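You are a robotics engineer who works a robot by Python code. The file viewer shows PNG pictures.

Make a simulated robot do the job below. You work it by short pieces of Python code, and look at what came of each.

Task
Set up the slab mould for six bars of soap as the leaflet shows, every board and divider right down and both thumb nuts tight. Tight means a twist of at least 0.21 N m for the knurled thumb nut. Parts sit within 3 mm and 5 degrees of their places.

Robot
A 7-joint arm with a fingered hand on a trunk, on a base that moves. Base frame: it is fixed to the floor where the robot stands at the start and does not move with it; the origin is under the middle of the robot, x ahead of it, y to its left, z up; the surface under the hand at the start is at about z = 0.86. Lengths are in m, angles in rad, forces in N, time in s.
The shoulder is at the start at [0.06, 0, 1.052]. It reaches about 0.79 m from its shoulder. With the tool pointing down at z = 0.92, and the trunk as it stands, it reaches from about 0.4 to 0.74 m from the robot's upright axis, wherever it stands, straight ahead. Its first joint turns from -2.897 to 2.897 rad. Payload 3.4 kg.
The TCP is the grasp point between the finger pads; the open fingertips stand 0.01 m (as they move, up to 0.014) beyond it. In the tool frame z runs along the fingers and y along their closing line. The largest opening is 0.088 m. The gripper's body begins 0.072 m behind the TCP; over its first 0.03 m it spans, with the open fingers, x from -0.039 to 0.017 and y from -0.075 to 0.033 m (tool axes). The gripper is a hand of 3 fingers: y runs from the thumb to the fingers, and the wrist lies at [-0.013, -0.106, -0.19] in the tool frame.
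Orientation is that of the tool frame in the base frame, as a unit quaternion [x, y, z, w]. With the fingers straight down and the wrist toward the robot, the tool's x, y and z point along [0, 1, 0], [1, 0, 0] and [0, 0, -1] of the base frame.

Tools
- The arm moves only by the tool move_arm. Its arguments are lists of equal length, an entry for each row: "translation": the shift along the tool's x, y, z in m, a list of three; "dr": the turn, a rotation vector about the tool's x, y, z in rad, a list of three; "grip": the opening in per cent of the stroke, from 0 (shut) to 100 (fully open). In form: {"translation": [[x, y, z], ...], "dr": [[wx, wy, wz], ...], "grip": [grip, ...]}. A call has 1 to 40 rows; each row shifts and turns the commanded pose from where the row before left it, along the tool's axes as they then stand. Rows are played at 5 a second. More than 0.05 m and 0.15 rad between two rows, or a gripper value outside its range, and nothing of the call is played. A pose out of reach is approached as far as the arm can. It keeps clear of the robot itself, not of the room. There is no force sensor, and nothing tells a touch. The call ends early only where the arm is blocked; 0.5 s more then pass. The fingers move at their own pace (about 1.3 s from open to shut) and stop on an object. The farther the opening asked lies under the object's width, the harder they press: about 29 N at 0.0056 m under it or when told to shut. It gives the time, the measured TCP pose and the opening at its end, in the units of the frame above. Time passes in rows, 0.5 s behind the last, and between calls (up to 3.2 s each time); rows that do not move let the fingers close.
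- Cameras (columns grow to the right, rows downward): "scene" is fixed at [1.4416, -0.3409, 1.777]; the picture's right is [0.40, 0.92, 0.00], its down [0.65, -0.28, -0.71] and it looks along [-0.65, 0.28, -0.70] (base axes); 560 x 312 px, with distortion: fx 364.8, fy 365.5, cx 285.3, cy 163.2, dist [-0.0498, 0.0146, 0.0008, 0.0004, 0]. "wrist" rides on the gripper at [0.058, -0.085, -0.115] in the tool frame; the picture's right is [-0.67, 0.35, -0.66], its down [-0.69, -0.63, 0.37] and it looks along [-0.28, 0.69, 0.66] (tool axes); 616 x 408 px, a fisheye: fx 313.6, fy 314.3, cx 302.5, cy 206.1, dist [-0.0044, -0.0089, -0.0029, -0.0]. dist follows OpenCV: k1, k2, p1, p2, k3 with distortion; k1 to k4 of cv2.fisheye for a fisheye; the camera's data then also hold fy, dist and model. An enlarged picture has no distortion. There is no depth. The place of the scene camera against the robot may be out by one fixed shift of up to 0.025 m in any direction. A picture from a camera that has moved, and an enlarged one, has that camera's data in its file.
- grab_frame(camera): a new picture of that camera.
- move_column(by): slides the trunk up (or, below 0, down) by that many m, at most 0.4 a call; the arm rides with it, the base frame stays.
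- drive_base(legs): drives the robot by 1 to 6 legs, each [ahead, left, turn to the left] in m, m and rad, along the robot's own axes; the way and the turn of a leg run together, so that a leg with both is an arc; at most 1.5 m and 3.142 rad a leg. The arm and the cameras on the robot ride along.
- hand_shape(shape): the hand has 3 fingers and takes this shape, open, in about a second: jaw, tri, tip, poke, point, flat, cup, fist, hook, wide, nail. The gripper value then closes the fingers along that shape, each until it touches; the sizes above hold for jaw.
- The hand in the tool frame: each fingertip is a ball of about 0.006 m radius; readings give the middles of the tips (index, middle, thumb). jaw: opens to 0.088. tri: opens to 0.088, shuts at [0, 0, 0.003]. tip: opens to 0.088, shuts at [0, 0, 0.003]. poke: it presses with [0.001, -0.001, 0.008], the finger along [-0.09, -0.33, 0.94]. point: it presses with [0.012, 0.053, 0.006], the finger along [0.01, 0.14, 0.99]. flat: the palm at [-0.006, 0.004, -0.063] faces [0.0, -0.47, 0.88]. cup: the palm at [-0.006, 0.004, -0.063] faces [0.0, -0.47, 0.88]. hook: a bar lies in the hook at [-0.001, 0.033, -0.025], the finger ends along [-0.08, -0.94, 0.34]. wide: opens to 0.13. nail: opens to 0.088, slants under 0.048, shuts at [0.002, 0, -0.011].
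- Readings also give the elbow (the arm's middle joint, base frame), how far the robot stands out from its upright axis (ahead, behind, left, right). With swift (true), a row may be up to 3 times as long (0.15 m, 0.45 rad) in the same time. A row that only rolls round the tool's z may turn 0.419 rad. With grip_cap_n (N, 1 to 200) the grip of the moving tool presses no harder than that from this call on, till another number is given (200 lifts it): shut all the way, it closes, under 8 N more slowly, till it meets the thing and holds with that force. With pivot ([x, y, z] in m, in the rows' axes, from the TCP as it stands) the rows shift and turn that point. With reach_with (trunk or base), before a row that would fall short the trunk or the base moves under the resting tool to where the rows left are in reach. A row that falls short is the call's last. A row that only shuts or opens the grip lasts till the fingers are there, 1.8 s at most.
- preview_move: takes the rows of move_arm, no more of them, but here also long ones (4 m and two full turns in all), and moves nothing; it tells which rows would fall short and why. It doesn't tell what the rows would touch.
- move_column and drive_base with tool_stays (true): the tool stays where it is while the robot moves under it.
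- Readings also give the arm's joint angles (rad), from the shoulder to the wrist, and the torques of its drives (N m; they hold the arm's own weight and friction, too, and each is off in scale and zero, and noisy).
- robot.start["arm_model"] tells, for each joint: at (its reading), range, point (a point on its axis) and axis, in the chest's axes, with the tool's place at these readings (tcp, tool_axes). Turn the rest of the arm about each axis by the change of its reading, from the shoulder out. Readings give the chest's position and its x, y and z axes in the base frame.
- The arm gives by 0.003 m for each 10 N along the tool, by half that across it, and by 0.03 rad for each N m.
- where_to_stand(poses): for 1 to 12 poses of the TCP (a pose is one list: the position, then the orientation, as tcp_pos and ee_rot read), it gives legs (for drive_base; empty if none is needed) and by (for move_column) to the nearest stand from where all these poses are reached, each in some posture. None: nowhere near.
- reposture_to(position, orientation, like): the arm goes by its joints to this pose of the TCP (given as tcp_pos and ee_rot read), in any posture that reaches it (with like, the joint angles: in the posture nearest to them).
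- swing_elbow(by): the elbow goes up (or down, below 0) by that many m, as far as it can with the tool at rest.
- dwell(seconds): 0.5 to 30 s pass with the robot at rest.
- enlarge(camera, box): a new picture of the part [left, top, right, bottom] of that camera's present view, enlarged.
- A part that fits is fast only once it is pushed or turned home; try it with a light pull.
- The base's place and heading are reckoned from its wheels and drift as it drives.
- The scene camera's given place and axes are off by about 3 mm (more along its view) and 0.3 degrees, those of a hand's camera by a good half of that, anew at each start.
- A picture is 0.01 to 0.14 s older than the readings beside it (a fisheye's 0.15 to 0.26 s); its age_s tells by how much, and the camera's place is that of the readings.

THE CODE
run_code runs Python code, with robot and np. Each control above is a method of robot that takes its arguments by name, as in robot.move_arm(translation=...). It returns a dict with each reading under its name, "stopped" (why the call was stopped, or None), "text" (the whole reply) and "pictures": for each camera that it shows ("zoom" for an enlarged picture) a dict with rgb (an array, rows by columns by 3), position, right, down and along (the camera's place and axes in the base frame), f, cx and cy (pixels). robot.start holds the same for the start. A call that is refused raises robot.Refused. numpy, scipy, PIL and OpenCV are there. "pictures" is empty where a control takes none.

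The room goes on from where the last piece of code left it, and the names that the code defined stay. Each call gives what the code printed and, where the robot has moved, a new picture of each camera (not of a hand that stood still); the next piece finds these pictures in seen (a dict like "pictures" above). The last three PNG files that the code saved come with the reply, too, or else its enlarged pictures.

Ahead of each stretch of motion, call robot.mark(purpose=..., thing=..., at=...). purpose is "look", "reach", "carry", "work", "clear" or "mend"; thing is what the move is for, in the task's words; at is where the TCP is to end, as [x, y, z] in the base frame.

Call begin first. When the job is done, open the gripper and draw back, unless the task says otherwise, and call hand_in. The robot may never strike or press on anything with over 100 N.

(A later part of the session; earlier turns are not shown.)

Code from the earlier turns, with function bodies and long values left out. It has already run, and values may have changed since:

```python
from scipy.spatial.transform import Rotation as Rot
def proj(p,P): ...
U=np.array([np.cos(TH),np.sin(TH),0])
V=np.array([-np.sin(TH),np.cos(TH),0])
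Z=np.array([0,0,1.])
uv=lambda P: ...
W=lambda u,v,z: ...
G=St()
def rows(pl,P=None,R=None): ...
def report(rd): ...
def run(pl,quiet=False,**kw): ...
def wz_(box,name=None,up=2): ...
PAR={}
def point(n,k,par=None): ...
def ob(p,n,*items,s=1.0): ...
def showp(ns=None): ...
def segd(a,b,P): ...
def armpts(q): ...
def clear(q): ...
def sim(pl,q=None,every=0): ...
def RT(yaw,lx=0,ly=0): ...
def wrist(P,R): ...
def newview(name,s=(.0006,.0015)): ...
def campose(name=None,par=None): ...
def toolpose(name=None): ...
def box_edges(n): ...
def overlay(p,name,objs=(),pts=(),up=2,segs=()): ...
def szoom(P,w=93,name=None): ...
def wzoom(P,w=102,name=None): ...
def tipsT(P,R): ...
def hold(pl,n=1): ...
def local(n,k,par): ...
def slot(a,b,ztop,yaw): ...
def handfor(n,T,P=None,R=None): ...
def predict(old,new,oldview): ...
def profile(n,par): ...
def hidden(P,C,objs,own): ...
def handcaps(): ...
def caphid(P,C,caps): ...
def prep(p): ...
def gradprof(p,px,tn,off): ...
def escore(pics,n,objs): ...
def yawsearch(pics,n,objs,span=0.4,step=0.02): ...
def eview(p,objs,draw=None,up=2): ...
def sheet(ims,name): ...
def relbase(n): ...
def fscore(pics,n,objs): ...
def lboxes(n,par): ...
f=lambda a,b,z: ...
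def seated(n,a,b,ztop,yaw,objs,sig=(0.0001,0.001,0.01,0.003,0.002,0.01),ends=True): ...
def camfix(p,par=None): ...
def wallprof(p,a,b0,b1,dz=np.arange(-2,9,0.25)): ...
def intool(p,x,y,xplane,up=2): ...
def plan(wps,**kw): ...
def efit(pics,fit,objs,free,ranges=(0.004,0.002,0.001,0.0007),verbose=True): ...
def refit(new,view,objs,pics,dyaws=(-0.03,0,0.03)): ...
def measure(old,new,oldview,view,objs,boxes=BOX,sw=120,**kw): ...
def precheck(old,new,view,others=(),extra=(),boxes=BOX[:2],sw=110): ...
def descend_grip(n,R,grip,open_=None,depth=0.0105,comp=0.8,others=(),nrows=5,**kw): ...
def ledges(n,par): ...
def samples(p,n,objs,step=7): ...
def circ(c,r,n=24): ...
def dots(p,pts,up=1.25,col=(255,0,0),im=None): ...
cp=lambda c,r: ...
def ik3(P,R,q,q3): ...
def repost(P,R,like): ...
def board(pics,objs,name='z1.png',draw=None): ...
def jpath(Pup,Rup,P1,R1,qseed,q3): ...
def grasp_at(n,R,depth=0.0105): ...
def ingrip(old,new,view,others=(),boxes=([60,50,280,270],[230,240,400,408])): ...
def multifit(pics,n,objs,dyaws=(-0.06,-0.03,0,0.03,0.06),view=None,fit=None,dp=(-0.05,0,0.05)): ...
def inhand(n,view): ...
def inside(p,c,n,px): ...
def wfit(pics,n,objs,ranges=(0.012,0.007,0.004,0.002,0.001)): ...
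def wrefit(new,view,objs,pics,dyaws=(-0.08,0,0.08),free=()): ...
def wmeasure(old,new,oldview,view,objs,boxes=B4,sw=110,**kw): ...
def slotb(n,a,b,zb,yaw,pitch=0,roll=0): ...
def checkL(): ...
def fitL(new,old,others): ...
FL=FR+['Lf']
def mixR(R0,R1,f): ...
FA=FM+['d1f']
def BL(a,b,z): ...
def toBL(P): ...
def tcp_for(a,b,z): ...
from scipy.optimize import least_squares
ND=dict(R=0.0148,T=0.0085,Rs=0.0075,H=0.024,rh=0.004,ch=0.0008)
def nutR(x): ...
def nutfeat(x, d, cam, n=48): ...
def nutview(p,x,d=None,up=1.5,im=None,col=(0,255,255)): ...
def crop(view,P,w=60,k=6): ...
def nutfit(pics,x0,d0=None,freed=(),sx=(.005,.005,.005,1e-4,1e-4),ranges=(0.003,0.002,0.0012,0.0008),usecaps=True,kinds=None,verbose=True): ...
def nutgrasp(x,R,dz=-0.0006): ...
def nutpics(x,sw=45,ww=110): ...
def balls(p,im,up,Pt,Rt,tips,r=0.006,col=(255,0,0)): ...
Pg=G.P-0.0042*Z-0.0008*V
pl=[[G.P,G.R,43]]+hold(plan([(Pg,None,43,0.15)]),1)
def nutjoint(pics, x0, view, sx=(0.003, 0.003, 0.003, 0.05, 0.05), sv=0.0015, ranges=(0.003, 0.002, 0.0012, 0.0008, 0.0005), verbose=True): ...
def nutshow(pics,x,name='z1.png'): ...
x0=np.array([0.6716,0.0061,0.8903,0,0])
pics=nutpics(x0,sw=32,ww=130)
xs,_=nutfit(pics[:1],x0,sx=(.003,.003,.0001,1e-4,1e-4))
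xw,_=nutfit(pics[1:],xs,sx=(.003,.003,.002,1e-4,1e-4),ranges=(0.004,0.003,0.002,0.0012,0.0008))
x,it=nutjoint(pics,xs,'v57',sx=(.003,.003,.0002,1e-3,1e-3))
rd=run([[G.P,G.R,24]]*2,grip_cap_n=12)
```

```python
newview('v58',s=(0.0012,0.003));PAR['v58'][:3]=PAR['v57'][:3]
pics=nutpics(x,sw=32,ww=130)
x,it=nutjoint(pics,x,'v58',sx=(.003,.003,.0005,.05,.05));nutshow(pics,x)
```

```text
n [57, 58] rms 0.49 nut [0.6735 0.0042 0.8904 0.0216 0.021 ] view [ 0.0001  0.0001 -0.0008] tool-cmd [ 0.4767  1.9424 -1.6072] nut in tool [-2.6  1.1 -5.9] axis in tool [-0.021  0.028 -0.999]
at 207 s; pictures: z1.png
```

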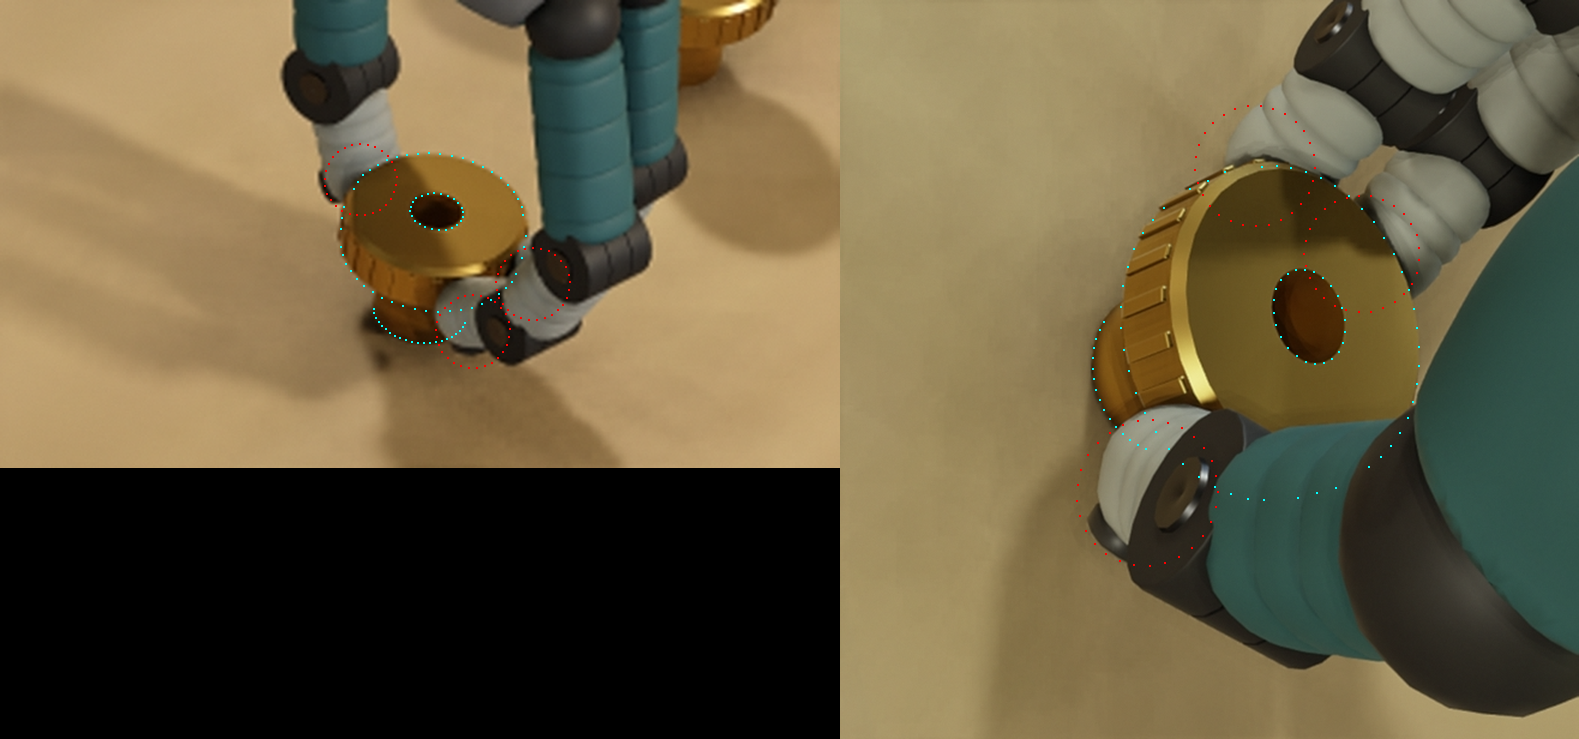

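```python
ST={1:point('base',('s',-1)),2:point('base',('s',1))};print(uv(ST[1]),uv(ST[2]))
IT=np.array([-2.6,0.8,-5.5])/1000
def Pfor(top,R,it=None): return top-R@(IT if it is None else it)
def arc(top0,top1,y0,y1,n,g,it=None,ly=0,ease=True):
    out=[]
    for i in range(1,n+1):
        f=i/n;f=(f*f*(3-2*f)*0.5+0.5*f) if ease else f;R=RT(y0+(y1-y0)*f,0,ly);out.append([Pfor(top0+(top1-top0)*f,R,it),R,g])
    return out
Rh=RT(1.15,0,0);top=ST[2]+(0.023+0.006)*Z;Ph=Pfor(top,Rh)
p1=plan([(G.P+0.035*Z,None,None,0.5),(W(0.70,-0.06,0.975),mixR(G.R,Rh,0.3),None,0.8),(W(0.805,-0.225,0.985),mixR(G.R,Rh,0.9),None,0.8),(Ph,Rh,None,0.4)])
pl=hold(p1,2);q=sim(pl,every=3)
q=sim(arc(top-0.008*Z,top-0.01*Z,1.15,-1.25,16,24,ease=False),q,every=1)
```

```text
[ 0.8249 -0.4542  0.9319] [ 0.8223 -0.2582  0.9319]
0 [-1.05  0.75 -0.48  1.72 -0.52  0.34  1.35] 0.0 [0.353 0.503]
3 [-0.93  0.58 -0.4   1.78 -0.53  0.34  1.14] 0.0001 [0.353 0.475]
6 [-0.36  0.42  0.03  1.83 -0.38  0.27  0.47] 0.0 [0.316 0.399]
9 [ 0.33  0.56  0.6   1.7  -0.16  0.36 -0.3 ] 0.0 [0.226 0.313]
12 [ 0.58  0.84  0.84  1.39 -0.16  0.66 -0.8 ] 0.0001 [0.148 0.232]
15 [ 0.56  1.1   0.89  0.97 -0.2   1.   -1.12] 0.0001 [0.096 0.185]
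18 [ 0.51  1.23  0.88  0.76 -0.21  1.13 -1.25] 0.0 [0.072 0.177]
rows 21 q [ 0.51  1.23  0.88  0.76 -0.21  1.13 -1.25] err 0.0001 clear 0.072 cam 0.177 ext 0.556
0 [ 0.57  1.16  0.86  0.94 -0.21  0.95 -1.11] 0.0001 [0.073 0.185]
1 [ 0.6   1.08  0.82  1.08 -0.2   0.8  -0.96] 0.0 [0.081 0.194]
2 [ 0.59  1.01  0.77  1.19 -0.2   0.67 -0.8 ] 0.0001 [0.092 0.205]
3 [ 0.56  0.93  0.69  1.28 -0.2   0.55 -0.62] 0.0001 [0.105 0.218]
4 [ 0.49  0.86  0.58  1.35 -0.2   0.46 -0.42] 0.0001 [0.12  0.232]
5 [ 0.38  0.79  0.44  1.39 -0.21  0.39 -0.21] 0.0 [0.138 0.247]
6 [ 0.24  0.74  0.26  1.43 -0.23  0.35  0.02] 0.0 [0.156 0.262]
7 [ 0.07  0.72  0.08  1.44 -0.25  0.35  0.25] 0.0001 [0.175 0.277]
8 [-0.08  0.73 -0.1   1.43 -0.26  0.37  0.48] 0.0001 [0.193 0.292]
9 [-0.22  0.75 -0.24  1.41 -0.27  0.42  0.69] 0.0001 [0.21  0.306]
10 [-0.32  0.79 -0.36  1.36 -0.27  0.5   0.87] 0.0001 [0.227 0.319]
11 [-0.38  0.85 -0.43  1.3  -0.26  0.6   1.02] 0.0001 [0.241 0.332]
12 [-0.42  0.9  -0.49  1.22 -0.24  0.72  1.16] 0.0001 [0.254 0.343]
13 [-0.44  0.97 -0.53  1.12 -0.21  0.85  1.28] 0.0001 [0.264 0.353]
14 [-0.43  1.04 -0.55  0.99 -0.18  1.    1.39] 0.0001 [0.27  0.361]
15 [-0.4   1.13 -0.56  0.83 -0.15  1.16  1.5 ] 0.0 [0.272 0.368]
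rows 16 q [-0.4   1.13 -0.56  0.83 -0.15  1.16  1.5 ] err 0.0001 clear 0.073 cam 0.185 ext 0.551
at 207 s; pictures: none, as the robot has not moved
```

```python
Rh=RT(0.8,0,0);top=ST[2]+(0.023+0.006)*Z;Ph=Pfor(top,Rh)
p1=plan([(G.P+0.035*Z,None,None,0.5),(W(0.70,-0.06,0.975),mixR(G.R,Rh,0.3),None,0.8),(W(0.805,-0.225,0.985),mixR(G.R,Rh,0.9),None,0.8),(Ph,Rh,None,0.4)])
pl=hold(p1,2);q=sim(pl)
robot.mark(purpose='carry',thing='first thumb nut',at=[float(x) for x in Ph-0.008*Z])
rd=run(pl);print(rd['fingertips'],clear(np.array(rd['joint angles'])))
```

```text
rows 18 q [ 0.58  1.02  0.77  1.12 -0.14  0.77 -0.93] err 0.0001 clear 0.092 cam 0.195 ext 0.521
t 210.9 stopped None uvz [ 0.8211 -0.2572  0.9549] err mm(uvz) [ 1.2081 -0.2778 -0.4763] rot err [0.0028 0.0006 0.0012] gap 0.025
  q [0.578, 1.025, 0.754, 1.114, -0.124, 0.766, -0.942] tau [-0.4, -12.23, 3.54, -4.07, 0.21, -0.32, 0.12] elbow [ 0.4534 -0.3716  1.2208] chest z 1.107
[[0.0054, 0.0171, 0.0033], [-0.0102, 0.0189, 0.0038], [-0.0001, -0.0183, 0.0022]] (np.float64(0.0906554382207398), np.float64(0.1941494182915165))
at 211 s; pictures: scene, wrist
```

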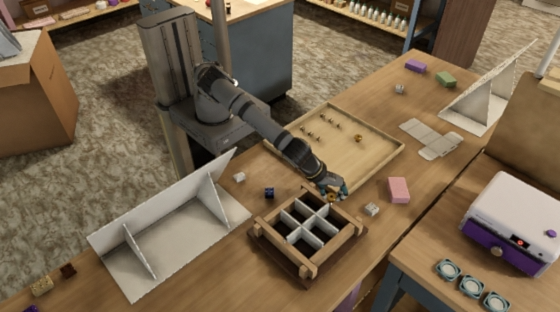

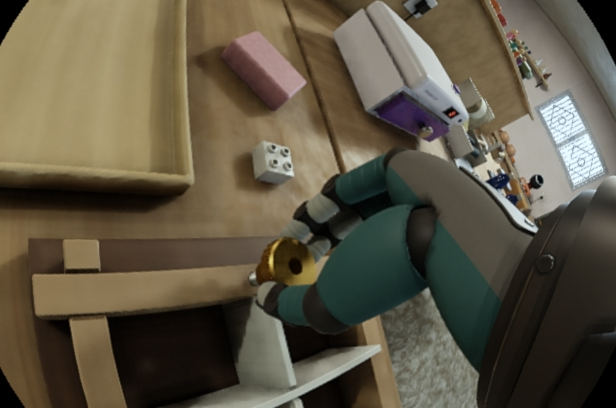

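```python
newview('v59',s=(0.0012,0.003))
x0=np.r_[uv(G.P+G.R@IT),0,0]
pics=nutpics(x0,sw=36,ww=130)
big=[wz_([0,60,300,360]),wz_([150,200,380,408])]
print(efit(big,FA,FA,['v59'],ranges=(0.004,0.0025,0.0015,0.001,0.0007)),PAR['v59'])
def studpts(k,z=0,r=0.004): return cp(ST[k]+z*Z,r)
sheet([dots(pics[0],studpts(2),up=1.3,im=nutview(pics[0],x0,up=1.3)),dots(pics[1],studpts(2),up=1,im=nutview(pics[1],x0,up=1))],'z1.png')
sheet([eview(p,FA,up=1.1) for p in big],'z2.png')
```

```text
   v59/base n53 0.31 | v59/Af n51 0.75 | v59/Df n102 0.86 | v59/Lf n23 0.30 | v59/d1f n48 1.09 | v59/base n27 0.27 | v59/Bf n23 0.43 | v59/Df n63 0.71 | v59/Lf n73 0.25 | v59/d2f n21 0.29 | v59/d1f n158 0.97
None [-0.0008 -0.0009 -0.0002  0.001   0.0016 -0.0023]
at 211 s; pictures: z1.png, z2.png
```

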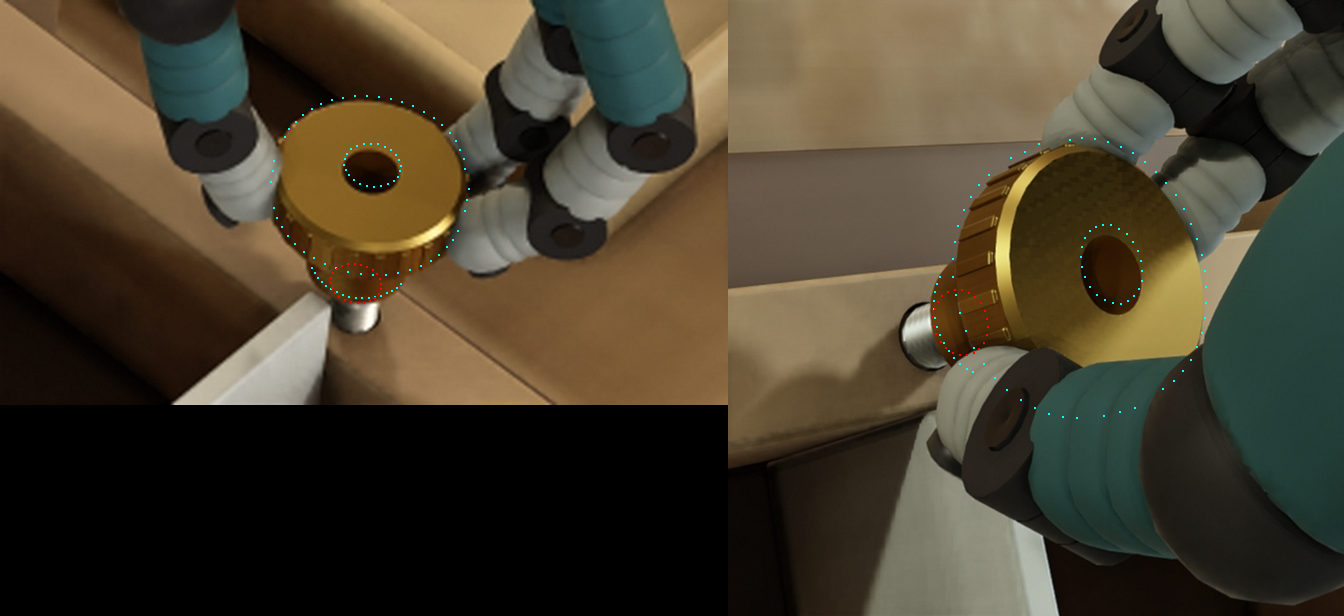

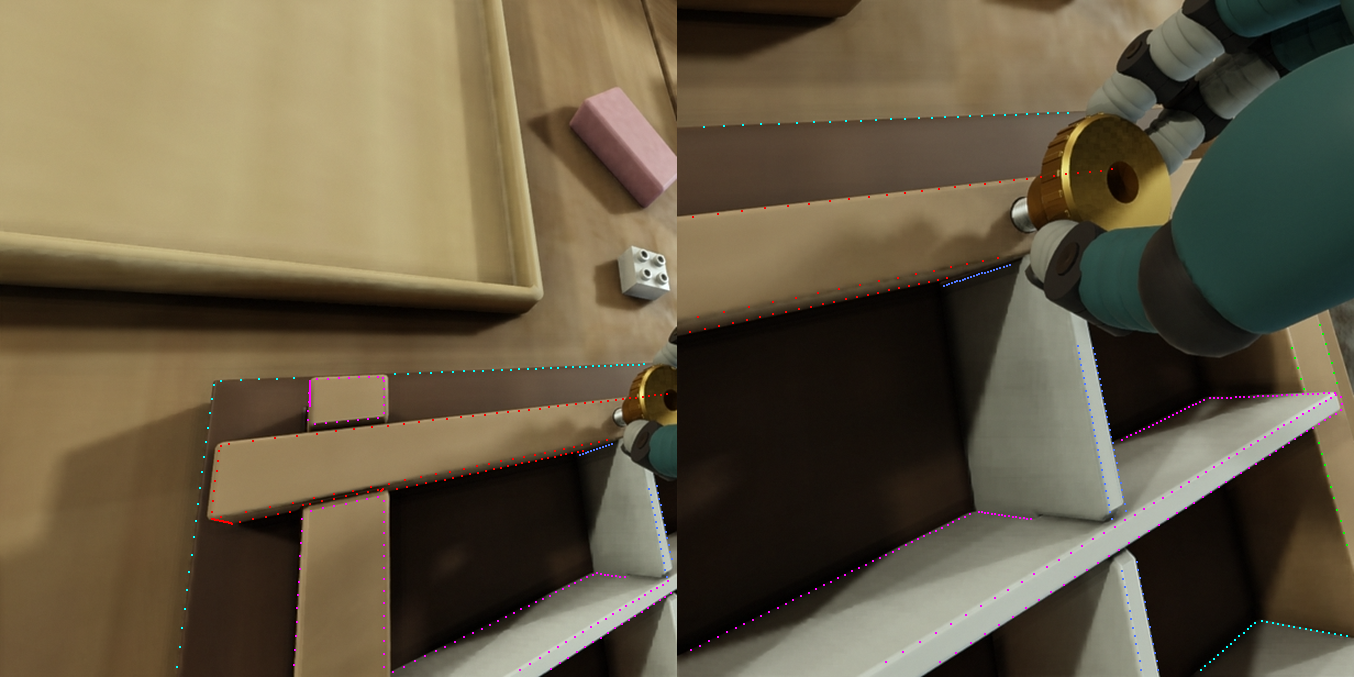

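```python
def studfit(pics,k,xn,zs=(-0.007,-0.0015),verbose=True):
    c0=ST[k].copy();r=0.004;z=np.array([0.,0.,r])
    def feat(z,cam):
        c=c0+z[0]*U+z[1]*V;w=np.array(cam['position'])-c;w[2]=0;w/=np.linalg.norm(w);sd=np.cross(Z,w);h=np.linspace(*zs,10)
        return np.vstack([c+s*z[2]*sd+h[:,None]*Z for s in (1,-1)])
    for rg in (0.002,0.001,0.0006):
        obs=[]
        for p in pics:
            cam=camfix(p);prep(p);P=feat(z,cam);o=np.array(cam['position']);ok=~caphid(P,o,[(a,b,r_*0.8) for a,b,r_ in p['caps']])
            if xn is not None:
                c=W(*xn[:3]);w=o-P
                for zz,rr in ((0,ND['R']),(ND['T'],ND['R']),(ND['H'],ND['Rs']),(ND['H']-0.005,ND['Rs'])):
                    cc=c-zz*(nutR(xn)@Z);s=(cc[2]-P[:,2])/w[:,2];ok&=np.linalg.norm(P+s[:,None]*w-cc,axis=1)>rr+0.0006
            idx=np.where(ok)[0]
            if len(idx)==0: continue
            px=proj(cam,P);t2=proj(cam,P+1e-4*Z)-px;t2/=np.linalg.norm(t2,axis=1)[:,None];sc=cam['f']/np.linalg.norm(c0-o);off=np.linspace(-rg*sc,rg*sc,41)
            g,nr=gradprof(p,px[idx],t2[idx],np.tile(off,(len(idx),1)));j=(g*np.exp(-0.5*(off/(rg*sc))**2)).argmax(1)
            obs.append((cam,idx,px[idx]+off[j][:,None]*nr,nr,sc))
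        f=lambda z:np.r_[np.concatenate([((proj(cam,feat(z,cam)[idx])-q)*nr).sum(1)/sc/0.0002 for cam,idx,q,nr,sc in obs]),z[:2]/0.002,(z[2]-r)/0.0001]
        z=least_squares(f,z,loss='soft_l1',x_scale=1e-3).x
    if verbose: print('stud n',[len(o[1]) for o in obs],'shift mm',z*1000)
    return c0+z[0]*U+z[1]*V,[feat(z,o[0])[o[1]] for o in obs]
def nutstud(view,k,x0,sw=30,ww=120):
    pics=nutpics(np.array(x0)-[0,0,0.004,0,0],sw=sw,ww=ww)
    x,it=nutjoint(pics,x0,view,sx=(.003,.003,.003,.08,.08),sv=0.0005)
    c,ft=studfit(pics,k,x);b=W(*x[:3])-ND['H']*(nutR(x)@Z)
    print('stem bottom - stud top (u,v,z) mm',uv(b-c)*1000,'top - stud',uv(W(*x[:3])-c)*1000,'tilt',x[3:])
    ims=[]
    for p,u in zip(pics,(1.5,1.2)):
        im=nutview(p,x,up=u);im=dots(p,cp(c-0.0077*Z,0.004)+cp(c,0.004),up=u,im=im);ims.append(im)
    sheet(ims,'z1.png');G.pics=pics;G.x=x;G.c=c;G.it=it/1000
    return x,c,uv(b-c)
x,c,off=nutstud('v59',2,x0)
```

```text
n [76, 50] rms 0.42 nut [ 0.8228 -0.259   0.9602  0.0081  0.0298] view [-0.001  -0.0003 -0.0001] tool-cmd [ 0.6236 -0.3765 -0.8472] nut in tool [-2.8  0.4 -5.7] axis in tool [-0.024  0.02  -1.   ]
stud n [11, 2] shift mm [ 0.2817 -0.0256  3.8325]
stem bottom - stud top (u,v,z) mm [-0.4733 -0.6272  5.3258] top - stud [ 0.2119 -0.8126 28.3149] tilt [0.0081 0.0298]
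at 211 s; pictures: z1.png
```

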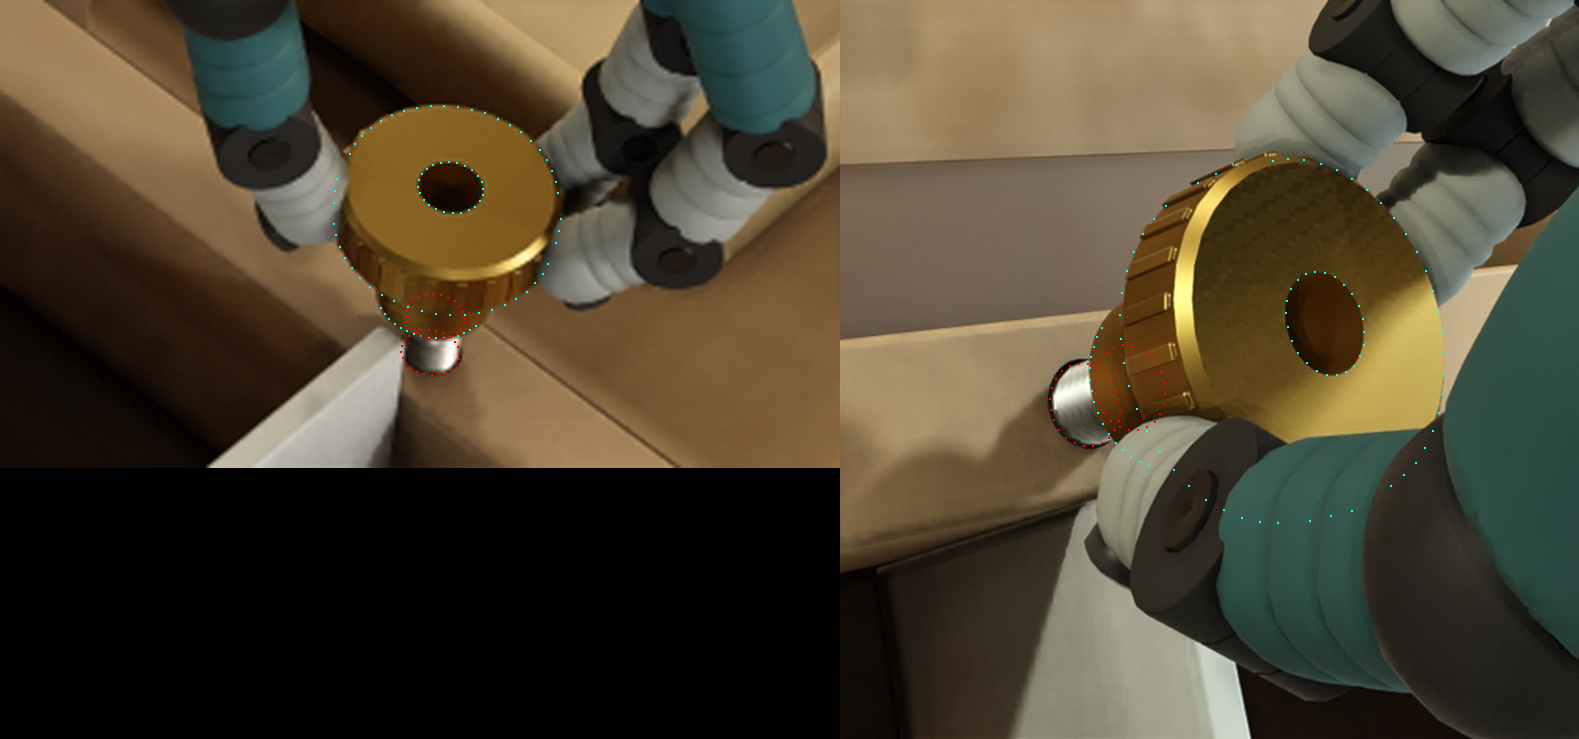

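```python
IT=G.it.copy()
b=W(*x[:3])-ND['H']*(nutR(x)@Z)
Dm=Rot.from_rotvec(-0.8*(x[3]*U+x[4]*V)).as_matrix()
tgt=c-0.0020*Z
P1=tgt+Dm@(G.P-b);R1=Dm@G.R
pl=hold(plan([(P1+0.004*Z,R1,None,0.1),(P1,R1,None,0.08)]),1)
for p,r,g in pl: print(uv(p-G.P)*1000)
rd=run(pl);print(rd['fingertips'])
```

```text
[ 0.0036  0.0661 -0.302 ]
[ 0.0154  0.2796 -1.2948]
[ 0.0307  0.5582 -2.8989]
[ 0.0393  0.7138 -5.0303]
[ 0.0408  0.7429 -6.8155]
[ 0.0409  0.7442 -7.3968]
[ 0.0409  0.7442 -7.3968]
t 212.4 stopped None uvz [ 0.819  -0.2569  0.9497] err mm(uvz) [-0.9373 -0.6461  1.7204] rot err [ 0.0041  0.0016 -0.0011] gap 0.0241
  q [0.592, 1.016, 0.757, 1.159, -0.124, 0.717, -0.955] tau [0.47, -12.02, 3.22, -3.91, 0.1, -0.03, 0.04] elbow [ 0.4497 -0.3767  1.223 ] chest z 1.107
[[0.0054, 0.0171, 0.0033], [-0.0094, 0.0177, 0.0021], [-0.0012, -0.0181, 0.003]]
at 212 s; pictures: scene, wrist
```

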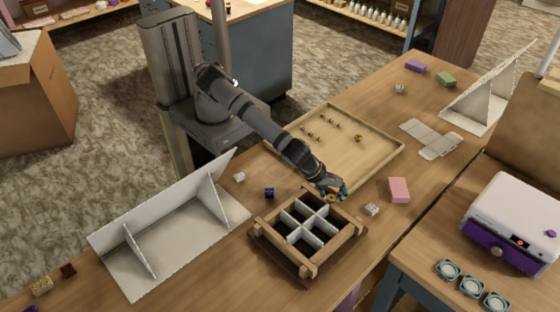

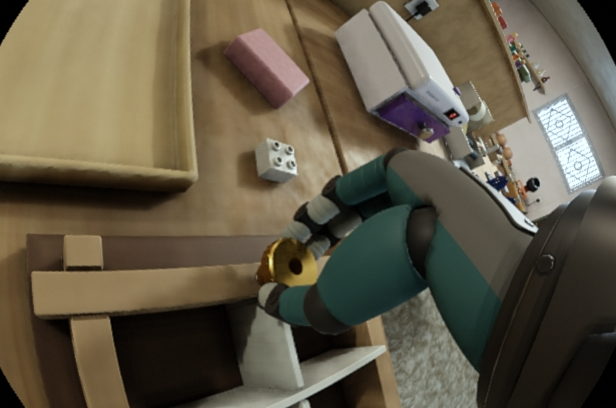

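```python
def frameview(name,boxes=([0,60,300,360],[150,200,380,408]),objs=None):
    newview(name,s=(0.0012,0.003));big=[wz_(b) for b in boxes];efit(big,objs or FL,FA,[name],ranges=(0.004,0.0025,0.0015,0.001,0.0007),verbose=False);G.big=big
frameview('v60')
x,c,off=nutstud('v60',2,np.r_[uv(G.P+G.R@IT),0,0])
```

```text
n [78, 50] rms 0.43 nut [ 0.8219 -0.2582  0.9544 -0.0141 -0.0259] view [-0.0015  0.0008  0.002 ] tool-cmd [-0.1407 -0.1087  0.6382] nut in tool [-3.   0.2 -5.8] axis in tool [ 0.014  0.006 -1.   ]
Traceback (most recent call last):
  File "code180", line 4, in <module>
    x,c,off=nutstud('v60',2,np.r_[uv(G.P+G.R@IT),0,0])
            ~~~~~~~^^^^^^^^^^^^^^^^^^^^^^^^^^^^^^^^^^^
  File "code178", line 26, in nutstud
    c,ft=studfit(pics,k,x);b=W(*x[:3])-ND['H']*(nutR(x)@Z)
         ~~~~~~~^^^^^^^^^^
  File "code178", line 20, in studfit
    z=least_squares(f,z,loss='soft_l1',x_scale=1e-3).x
      ~~~~~~~~~~~~~^^^^^^^^^^^^^^^^^^^^^^^^^^^^^^^^^
  File "code178", line 19, in <lambda>
    f=lambda z:np.r_[np.concatenate([((proj(cam,feat(z,cam)[idx])-q)*nr).sum(1)/sc/0.0002 for cam,idx,q,nr,sc in obs]),z[:2]/0.002,(z[2]-r)/0.0001]
                     ~~~~~~~~~~~~~~^^^^^^^^^^^^^^^^^^^^^^^^^^^^^^^^^^^^^^^^^^^^^^^^^^^^^^^^^^^^^^^^^^^^^^^^^^^^^^^^^^^
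ValueError: need at least one array to concatenate
at 212 s; pictures: 509_zoom.png, 510_zoom.png, 511_zoom.png
```

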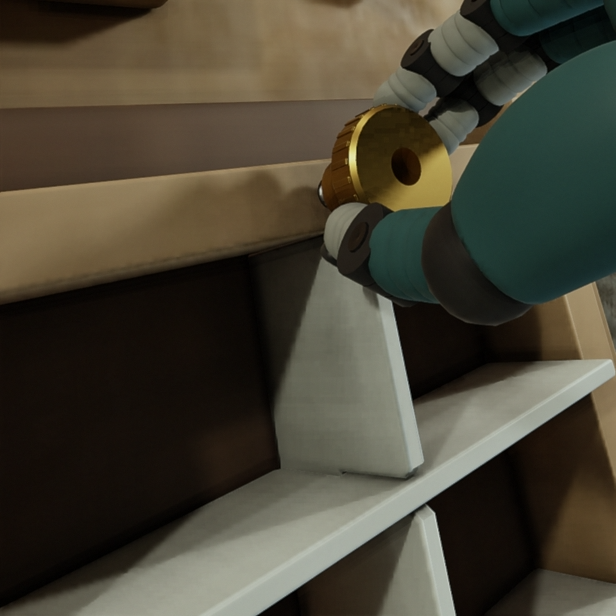

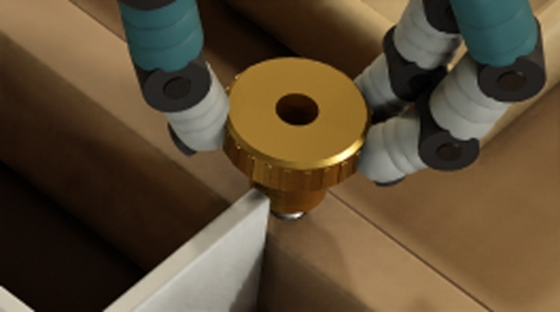

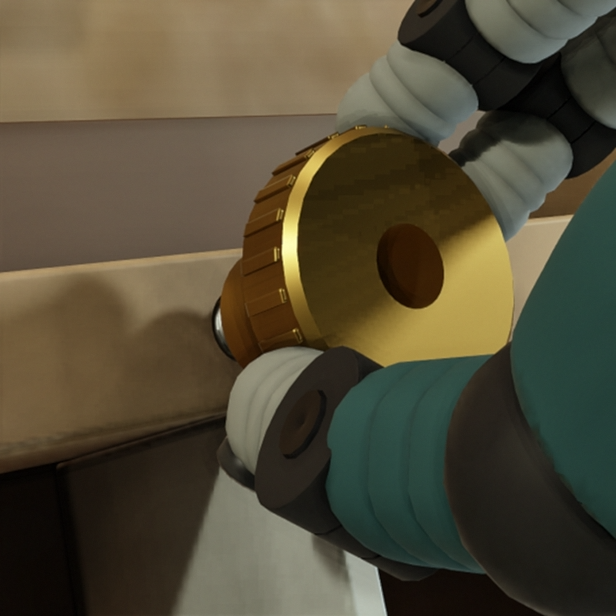

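```python
IT=np.array([-2.9,0.3,-5.8])/1000
top0=G.P+G.R@IT;print(uv(top0),uv(ST[2]))
def yawof(R): y=uv(R[:,1]);return np.arctan2(y[1],y[0])
y0=yawof(G.R);print(y0)
R00=G.R.copy()
def stroke(top0,top1,y0,y1,n,g,it,Rs=None):
    out=[];Rs=RT(y0,0,0) if Rs is None else Rs;D=Rot.from_matrix(RT(y0,0,0).T@Rs).as_rotvec()
    for i in range(1,n+1):
        t=i/n;f=0.5*t*t*(3-2*t)+0.5*t;R=RT(y0+(y1-y0)*f,0,0)@Rot.from_rotvec(D*(1-f)).as_matrix();k=min(1,t*2.5)
        tp=top0+(top1-top0)*np.array([f,f,0.6*k+0.4*f]);out.append([tp-R@it,R,g])
    return out
top1=W(0.8218,-0.2581,uv(top0)[2]-0.0024)
pl=hold(stroke(top0,top1,y0,-1.2,17,24,IT,R00),1)
r=rows(pl);print(np.linalg.norm(r['dr'],axis=1).max());sim(pl)
robot.mark(purpose='work',thing='first thumb nut, screw on',at=[float(v) for v in pl[-1][0]])
rd=run(pl);print(rd['fingertips'])
```

```text
[ 0.8221 -0.258   0.9538] [ 0.8223 -0.2582  0.9319]
0.8001293596411252
0.14696823603135498
rows 18 q [-0.45  1.12 -0.66  0.89 -0.06  1.1   1.42] err 0.0001 clear 0.094 cam 0.203 ext 0.545
t 216.2 stopped None uvz [ 0.8236 -0.2559  0.9456] err mm(uvz) [-0.7974  0.8267 -0.044 ] rot err [-0.008  -0.     -0.0037] gap 0.0244
  q [-0.454, 1.119, -0.656, 0.892, -0.065, 1.107, 1.426] tau [0.95, -12.21, -3.08, -3.48, -0.58, 0.2, 0.09] elbow [ 0.4669 -0.1709  1.1962] chest z 1.1078
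[[0.0054, 0.0171, 0.0033], [-0.0094, 0.0177, 0.0021], [0.0002, -0.0178, 0.0022]]
at 216 s; pictures: scene, wrist
```

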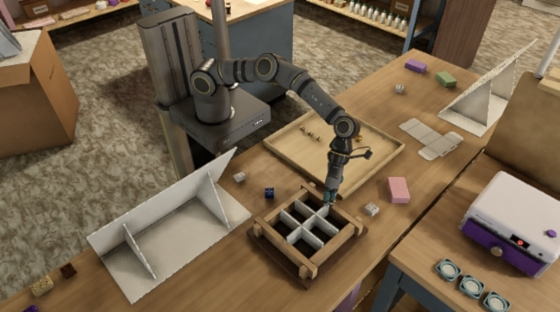

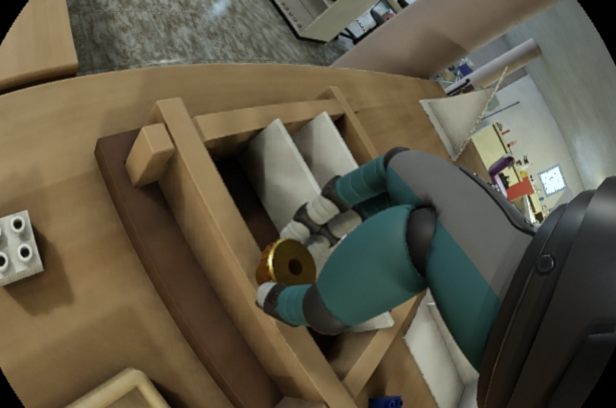

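```python
def nutnow(view,k,x0=None,sw=30,ww=130,boxes=([0,60,300,360],[150,200,380,408]),sx=(.002,.002,.003,.08,.08)):
    frameview(view,boxes);x0=np.r_[uv(G.P+G.R@IT),0,0] if x0 is None else x0
    pics=nutpics(np.array(x0)-[0,0,0.002,0,0],sw=sw,ww=ww)
    x,it=nutjoint(pics,x0,view,sx=sx,sv=0.0007);b=W(*x[:3])-ND['H']*(nutR(x)@Z)
    print('stem bottom - stud top mm',(uv(b-SC_[k])*1000).round(2),'top over base %.2f'%((x[2]-0.8838)*1000),'tilt',x[3:].round(3))
    Pt,Rt=toolpose();sheet([dots(p,cp(SC_[k]-0.0077*Z,0.004),up=u,im=nutview(p,x,up=u)) for p,u in zip(pics,(1.5,1.2))],'z1.png');G.pics=pics;G.x=x;G.it=it/1000
    return x
SC_={1:ST[1].copy(),2:c.copy()}
x=nutnow('v61',2)
```

```text
n [12, 57] rms 0.51 nut [ 0.8226 -0.2578  0.9523  0.0053 -0.0038] view [-0.0003 -0.0004  0.001 ] tool-cmd [0.9498 0.2999 1.4067] nut in tool [-3.1  0.2 -5.2] axis in tool [-0.02   0.007 -1.   ]
stem bottom - stud top mm [ 0.09  0.57 -2.57] top over base 68.50 tilt [ 0.005 -0.004]
at 216 s; pictures: z1.png
```

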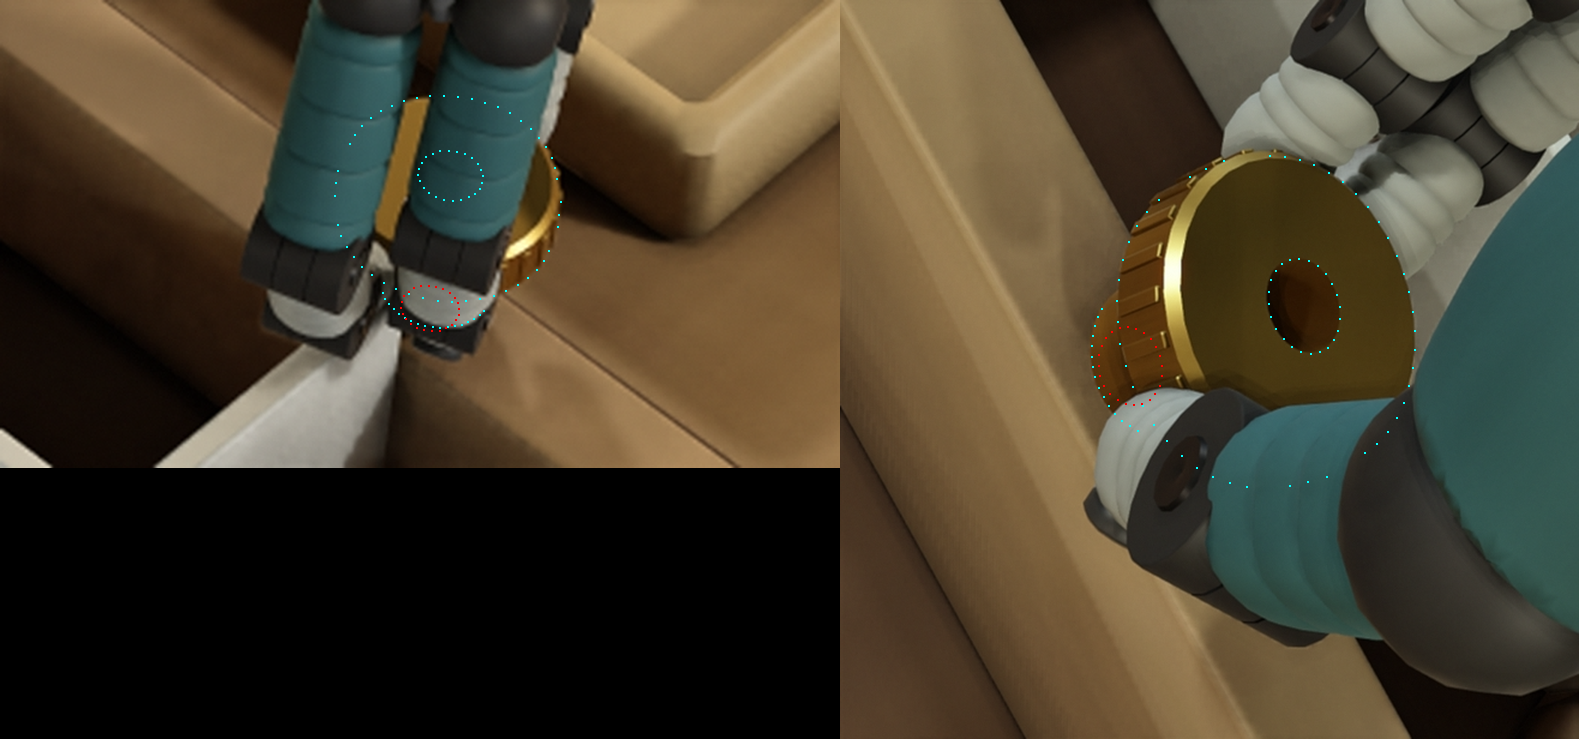

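```python
ITg=np.array([-2.3,0.3,-3.3])/1000
axis2=W(0.8219,-0.2581,0)
topc=axis2+(0.9523-0.0008)*Z
cur=G.P+G.R@ITg
pl=[[G.P,G.R,45]]+hold(stroke(cur,topc,-1.2,0.8,9,45,ITg),1)
r=rows(pl);print(np.linalg.norm(r['dr'],axis=1).round(2),np.array(r['dr']).round(3)[3]);sim(pl)
rd=run(pl);print(rd['fingertips'])
```

```text
[0.   0.15 0.2  0.24 0.27 0.28 0.27 0.24 0.2  0.15 0.  ] [ 0.     0.    -0.244]
rows 11 q [ 0.56  1.02  0.72  1.12 -0.09  0.75 -0.96] err 0.0001 clear 0.091 cam 0.197 ext 0.545
t 219.5 stopped None uvz [ 0.8189 -0.2576  0.9502] err mm(uvz) [-1.1361 -0.8629  2.    ] rot err [ 0.      0.     -0.0012] gap 0.039
  q [0.562, 1.018, 0.717, 1.122, -0.082, 0.75, -0.967] tau [-0.3, -12.24, 3.6, -4.06, 0.26, -0.2, 0.01] elbow [ 0.4554 -0.3677  1.221 ] chest z 1.1065
[[0.0052, 0.0252, 0.0035], [-0.0092, 0.0253, 0.0029], [0.0003, -0.0271, 0.0018]]
at 220 s; pictures: scene, wrist
```

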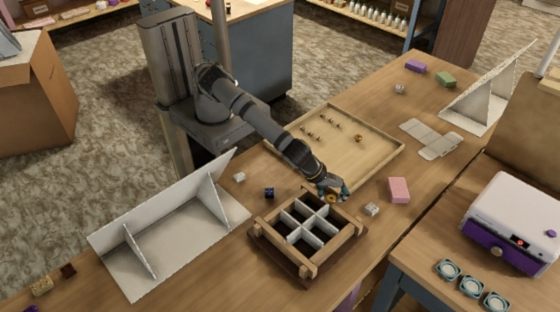

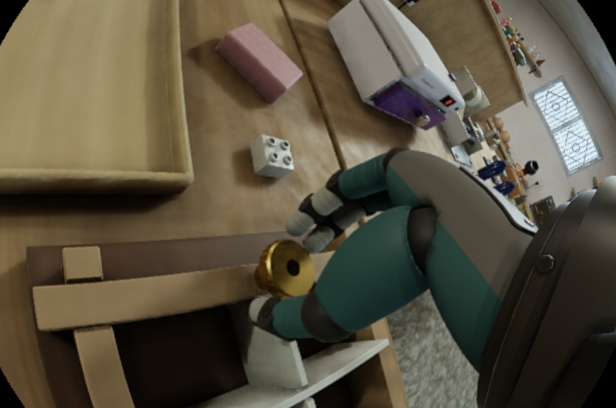

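```python
x=nutnow('v62',2,x0=np.r_[uv(SC_[2])[:2],0.9523,0,0],sx=(.0005,.0005,.003,.05,.05))
```

```text
n [90, 73] rms 0.49 nut [ 0.8222 -0.2575  0.9513 -0.0055  0.0166] view [-0.0029  0.0024  0.0004] tool-cmd [-1.0033  1.078   0.2453] nut in tool [-3.5  0.9 -2.8] axis in tool [-0.006  0.019 -1.   ]
stem bottom - stud top mm [-0.79  0.57 -3.61] top over base 67.46 tilt [-0.006  0.017]
at 220 s; pictures: z1.png
```

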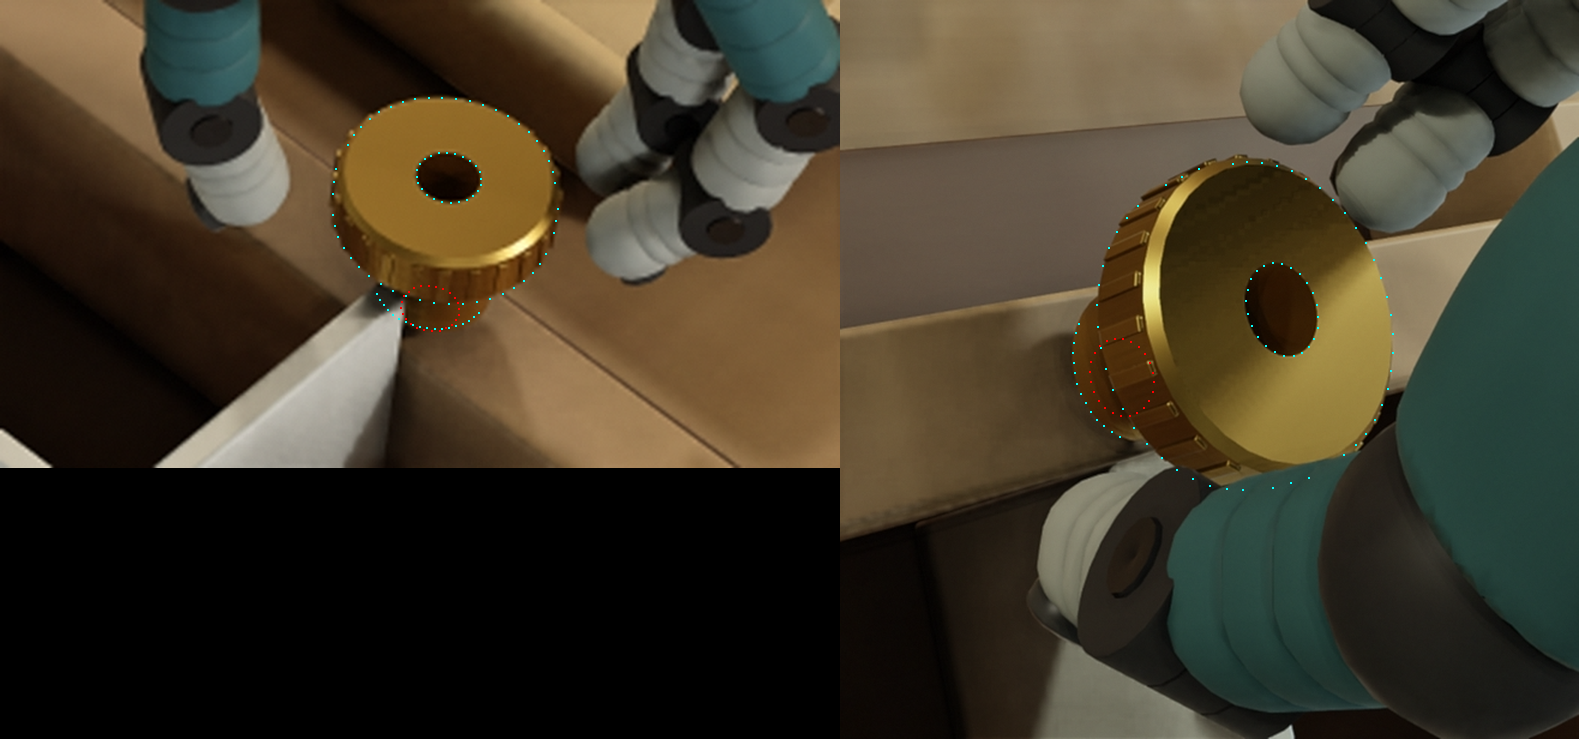

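```python
def nutz(k,z0,show=None,free=0.00005):
    x0=np.r_[uv(SC_[k])[:2],z0,0,0];s=szoom(SC_[k]+0.015*Z,24)
    x,_=nutfit([s],x0,sx=(free,free,.003,1e-4,1e-4),ranges=(0.002,0.001,0.0006,0.0004),verbose=False)
    if show: sheet([nutview(s,x,up=1.5)],show)
    G.s=s;return x[2]
zt=nutz(2,0.9518);print('top',(zt-0.8838)*1000);sA=G.s
def cycle(axis,z0,dz,y0,y1,nt=10,nb=8,gc=24,go=45,it=None,back=True,zoff=-0.0008):
    it=ITg if it is None else it
    t0=axis+(z0+zoff)*Z;t1=t0-dz*Z;R=RT(y0,0,0)
    pl=[[G.P,G.R,gc]] if False else []
    cur=t0-R@it
    return [[cur,R,gc]]+stroke(t0,t1,y0,y1,nt,gc,it),t1
def docycle(axis,z0,dz,y0,y1,nt=10,nb=8,gc=24,go=45,cap=12,zoff=-0.0008,extra=0.0):
    t0=G.P+G.R@ITg;t1=axis+(z0+zoff-dz)*Z
    a=stroke(t0,t1,y0,y1,nt,gc,ITg);b=stroke(t1,t1-extra*Z,y1,y0,nb,go,ITg)
    pl=[[G.P,G.R,gc]]+hold(a,1)+[[a[-1][0],a[-1][1],go]]+hold(b,1)
    return run(pl,grip_cap_n=cap)
rd=docycle(axis2,zt,0.0008,0.8,-1.2)
z2=nutz(2,zt-0.0005);print('top',(z2-0.8838)*1000)
sheet([sA['rgb'],G.s['rgb']],'z1.png')
```

```text
top 68.46994131646322
t 225.8 stopped None uvz [ 0.8196 -0.2568  0.9477] err mm(uvz) [-0.4055 -0.0715  0.3301] rot err [-0.0044  0.0005  0.0012] gap 0.0396
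  q [0.555, 1.012, 0.703, 1.127, -0.066, 0.747, -0.981] tau [0.29, -11.76, 3.49, -4.37, 0.19, -0.15, 0.05] elbow [ 0.4532 -0.3667  1.2213] chest z 1.1065
top 68.11781012549301
at 226 s; pictures: scene, wrist, z1.png
```

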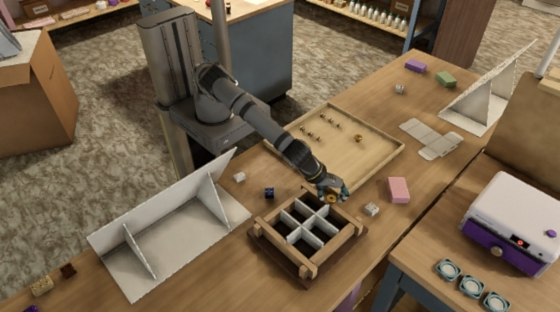

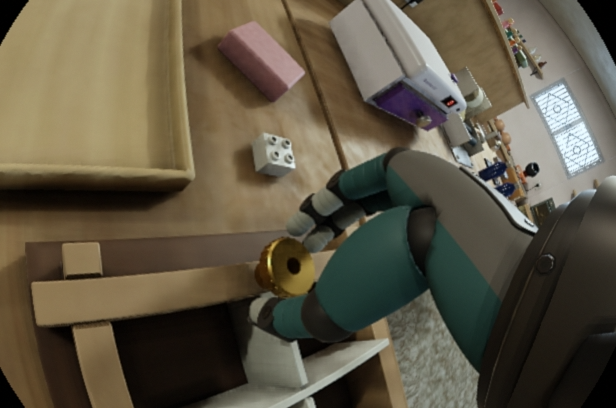

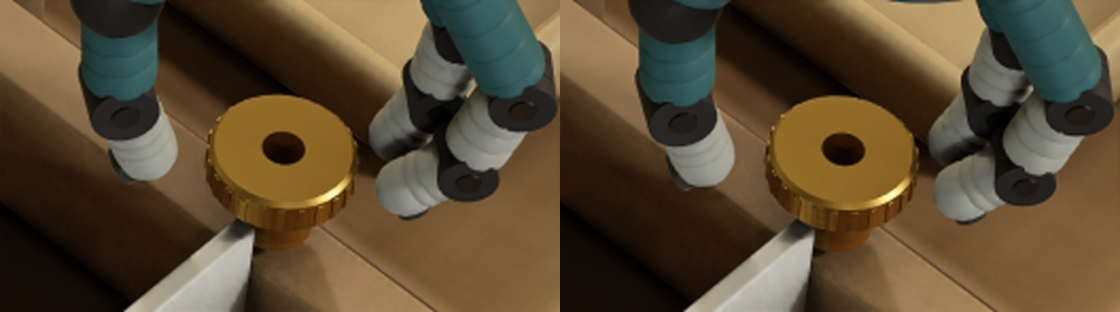

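```python
PITCH=0.00125/(2*np.pi)
ITg=np.array([-2.3,0.3,-2.6])/1000
def cyc_rows(P,R,axis,z,y1,yback,nt,nb,gc=24,go=45,zoff=-0.0004):
    y0=yawof(R);t0=P+R@ITg;z1=z-PITCH*(y0-y1);t1=axis+(z1+zoff)*Z
    a=stroke(t0,t1,y0,y1,nt,gc,ITg,R);b=stroke(t1,t1,y1,yback,nb,go,ITg)
    return [[P,R,gc]]+a+[[a[-1][0],a[-1][1],go]]+b,z1
def cycles(n,axis,z,y1,yback,nt=9,nb=7,cap=12,**kw):
    pl=[];P,R=G.P,G.R
    for i in range(n):
        p,z=cyc_rows(P,R,axis,z,y1,yback,nt,nb,**kw);pl+=p;P,R=p[-1][:2]
    assert len(pl)<=40 and np.linalg.norm(rows(pl)['dr'],axis=1).max()<0.415
    rd=run(pl,quiet=True,grip_cap_n=cap);return rd,z
zt=z2
for k in range(2):
    rd,ze=cycles(2,axis2,zt,-1.35,0.85)
    zm=nutz(2,ze);print('t',rd['time'],'expected %.2f measured %.2f'%((ze-0.8838)*1000,(zm-0.8838)*1000),'clear',np.round(clear(np.array(rd['joint angles'])),3),rd['stopped'])
    zt=zm
    if rd['stopped'] or abs(zm-ze)>0.0004: break
report(rd);sheet([G.s['rgb']],'z1.png')
```

```text
t 237.4 expected 67.25 measured 67.23 clear [0.089 0.192] None
t 248.9 expected 66.35 measured 66.36 clear [0.091 0.193] None
t 248.9 stopped None uvz [ 0.8206 -0.257   0.9478] err mm(uvz) [ 0.6313 -0.2404  0.6456] rot err [-0.0007  0.0027 -0.0002] gap 0.0394
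  q [0.532, 1.03, 0.677, 1.073, -0.023, 0.801, -1.047] tau [-0.72, -11.98, 3.3, -4.05, 0.32, -0.15, 0.01] elbow [ 0.4582 -0.3615  1.2154] chest z 1.1054
at 249 s; pictures: scene, wrist, z1.png
```

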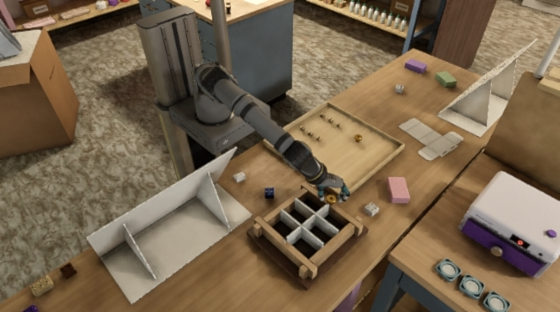

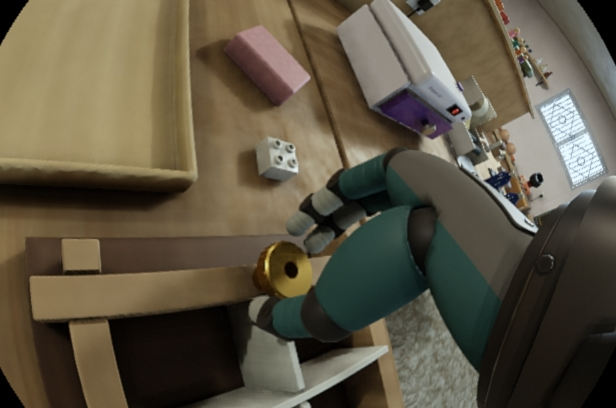

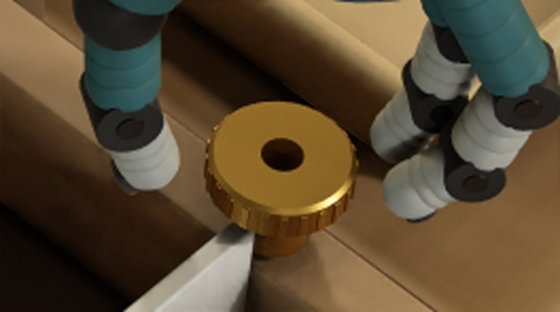

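```python
for y1,nt,nb in ((-1.3,9,7),(-0.9,7,6),(-0.9,7,6)):
    rd,ze=cycles(2,axis2,zt,y1,0.88,nt,nb)
    zm=nutz(2,ze);print('t',rd['time'],'expected %.2f measured %.2f'%((ze-0.8838)*1000,(zm-0.8838)*1000),'clear',np.round(clear(np.array(rd['joint angles'])),3),rd['stopped'])
    zt=zm
    if rd['stopped'] or abs(zm-ze)>0.00015: break
report(rd);sheet([G.s['rgb']],'z1.png')
```

```text
t 260.4 expected 65.50 measured 65.56 clear [0.085 0.191] None
t 271.3 expected 64.85 measured 64.87 clear [0.086 0.192] None
t 281.5 expected 64.16 measured 64.17 clear [0.087 0.192] None
t 281.5 stopped None uvz [ 0.8192 -0.2574  0.9453] err mm(uvz) [-0.7373 -0.501   0.3419] rot err [-0.003  -0.0052  0.0004] gap 0.0391
  q [0.541, 1.047, 0.695, 1.065, -0.03, 0.812, -1.084] tau [0.03, -11.97, 3.16, -4.13, 0.3, -0.1, 0.09] elbow [ 0.4583 -0.3662  1.2142] chest z 1.1089
at 282 s; pictures: scene, wrist, z1.png
```

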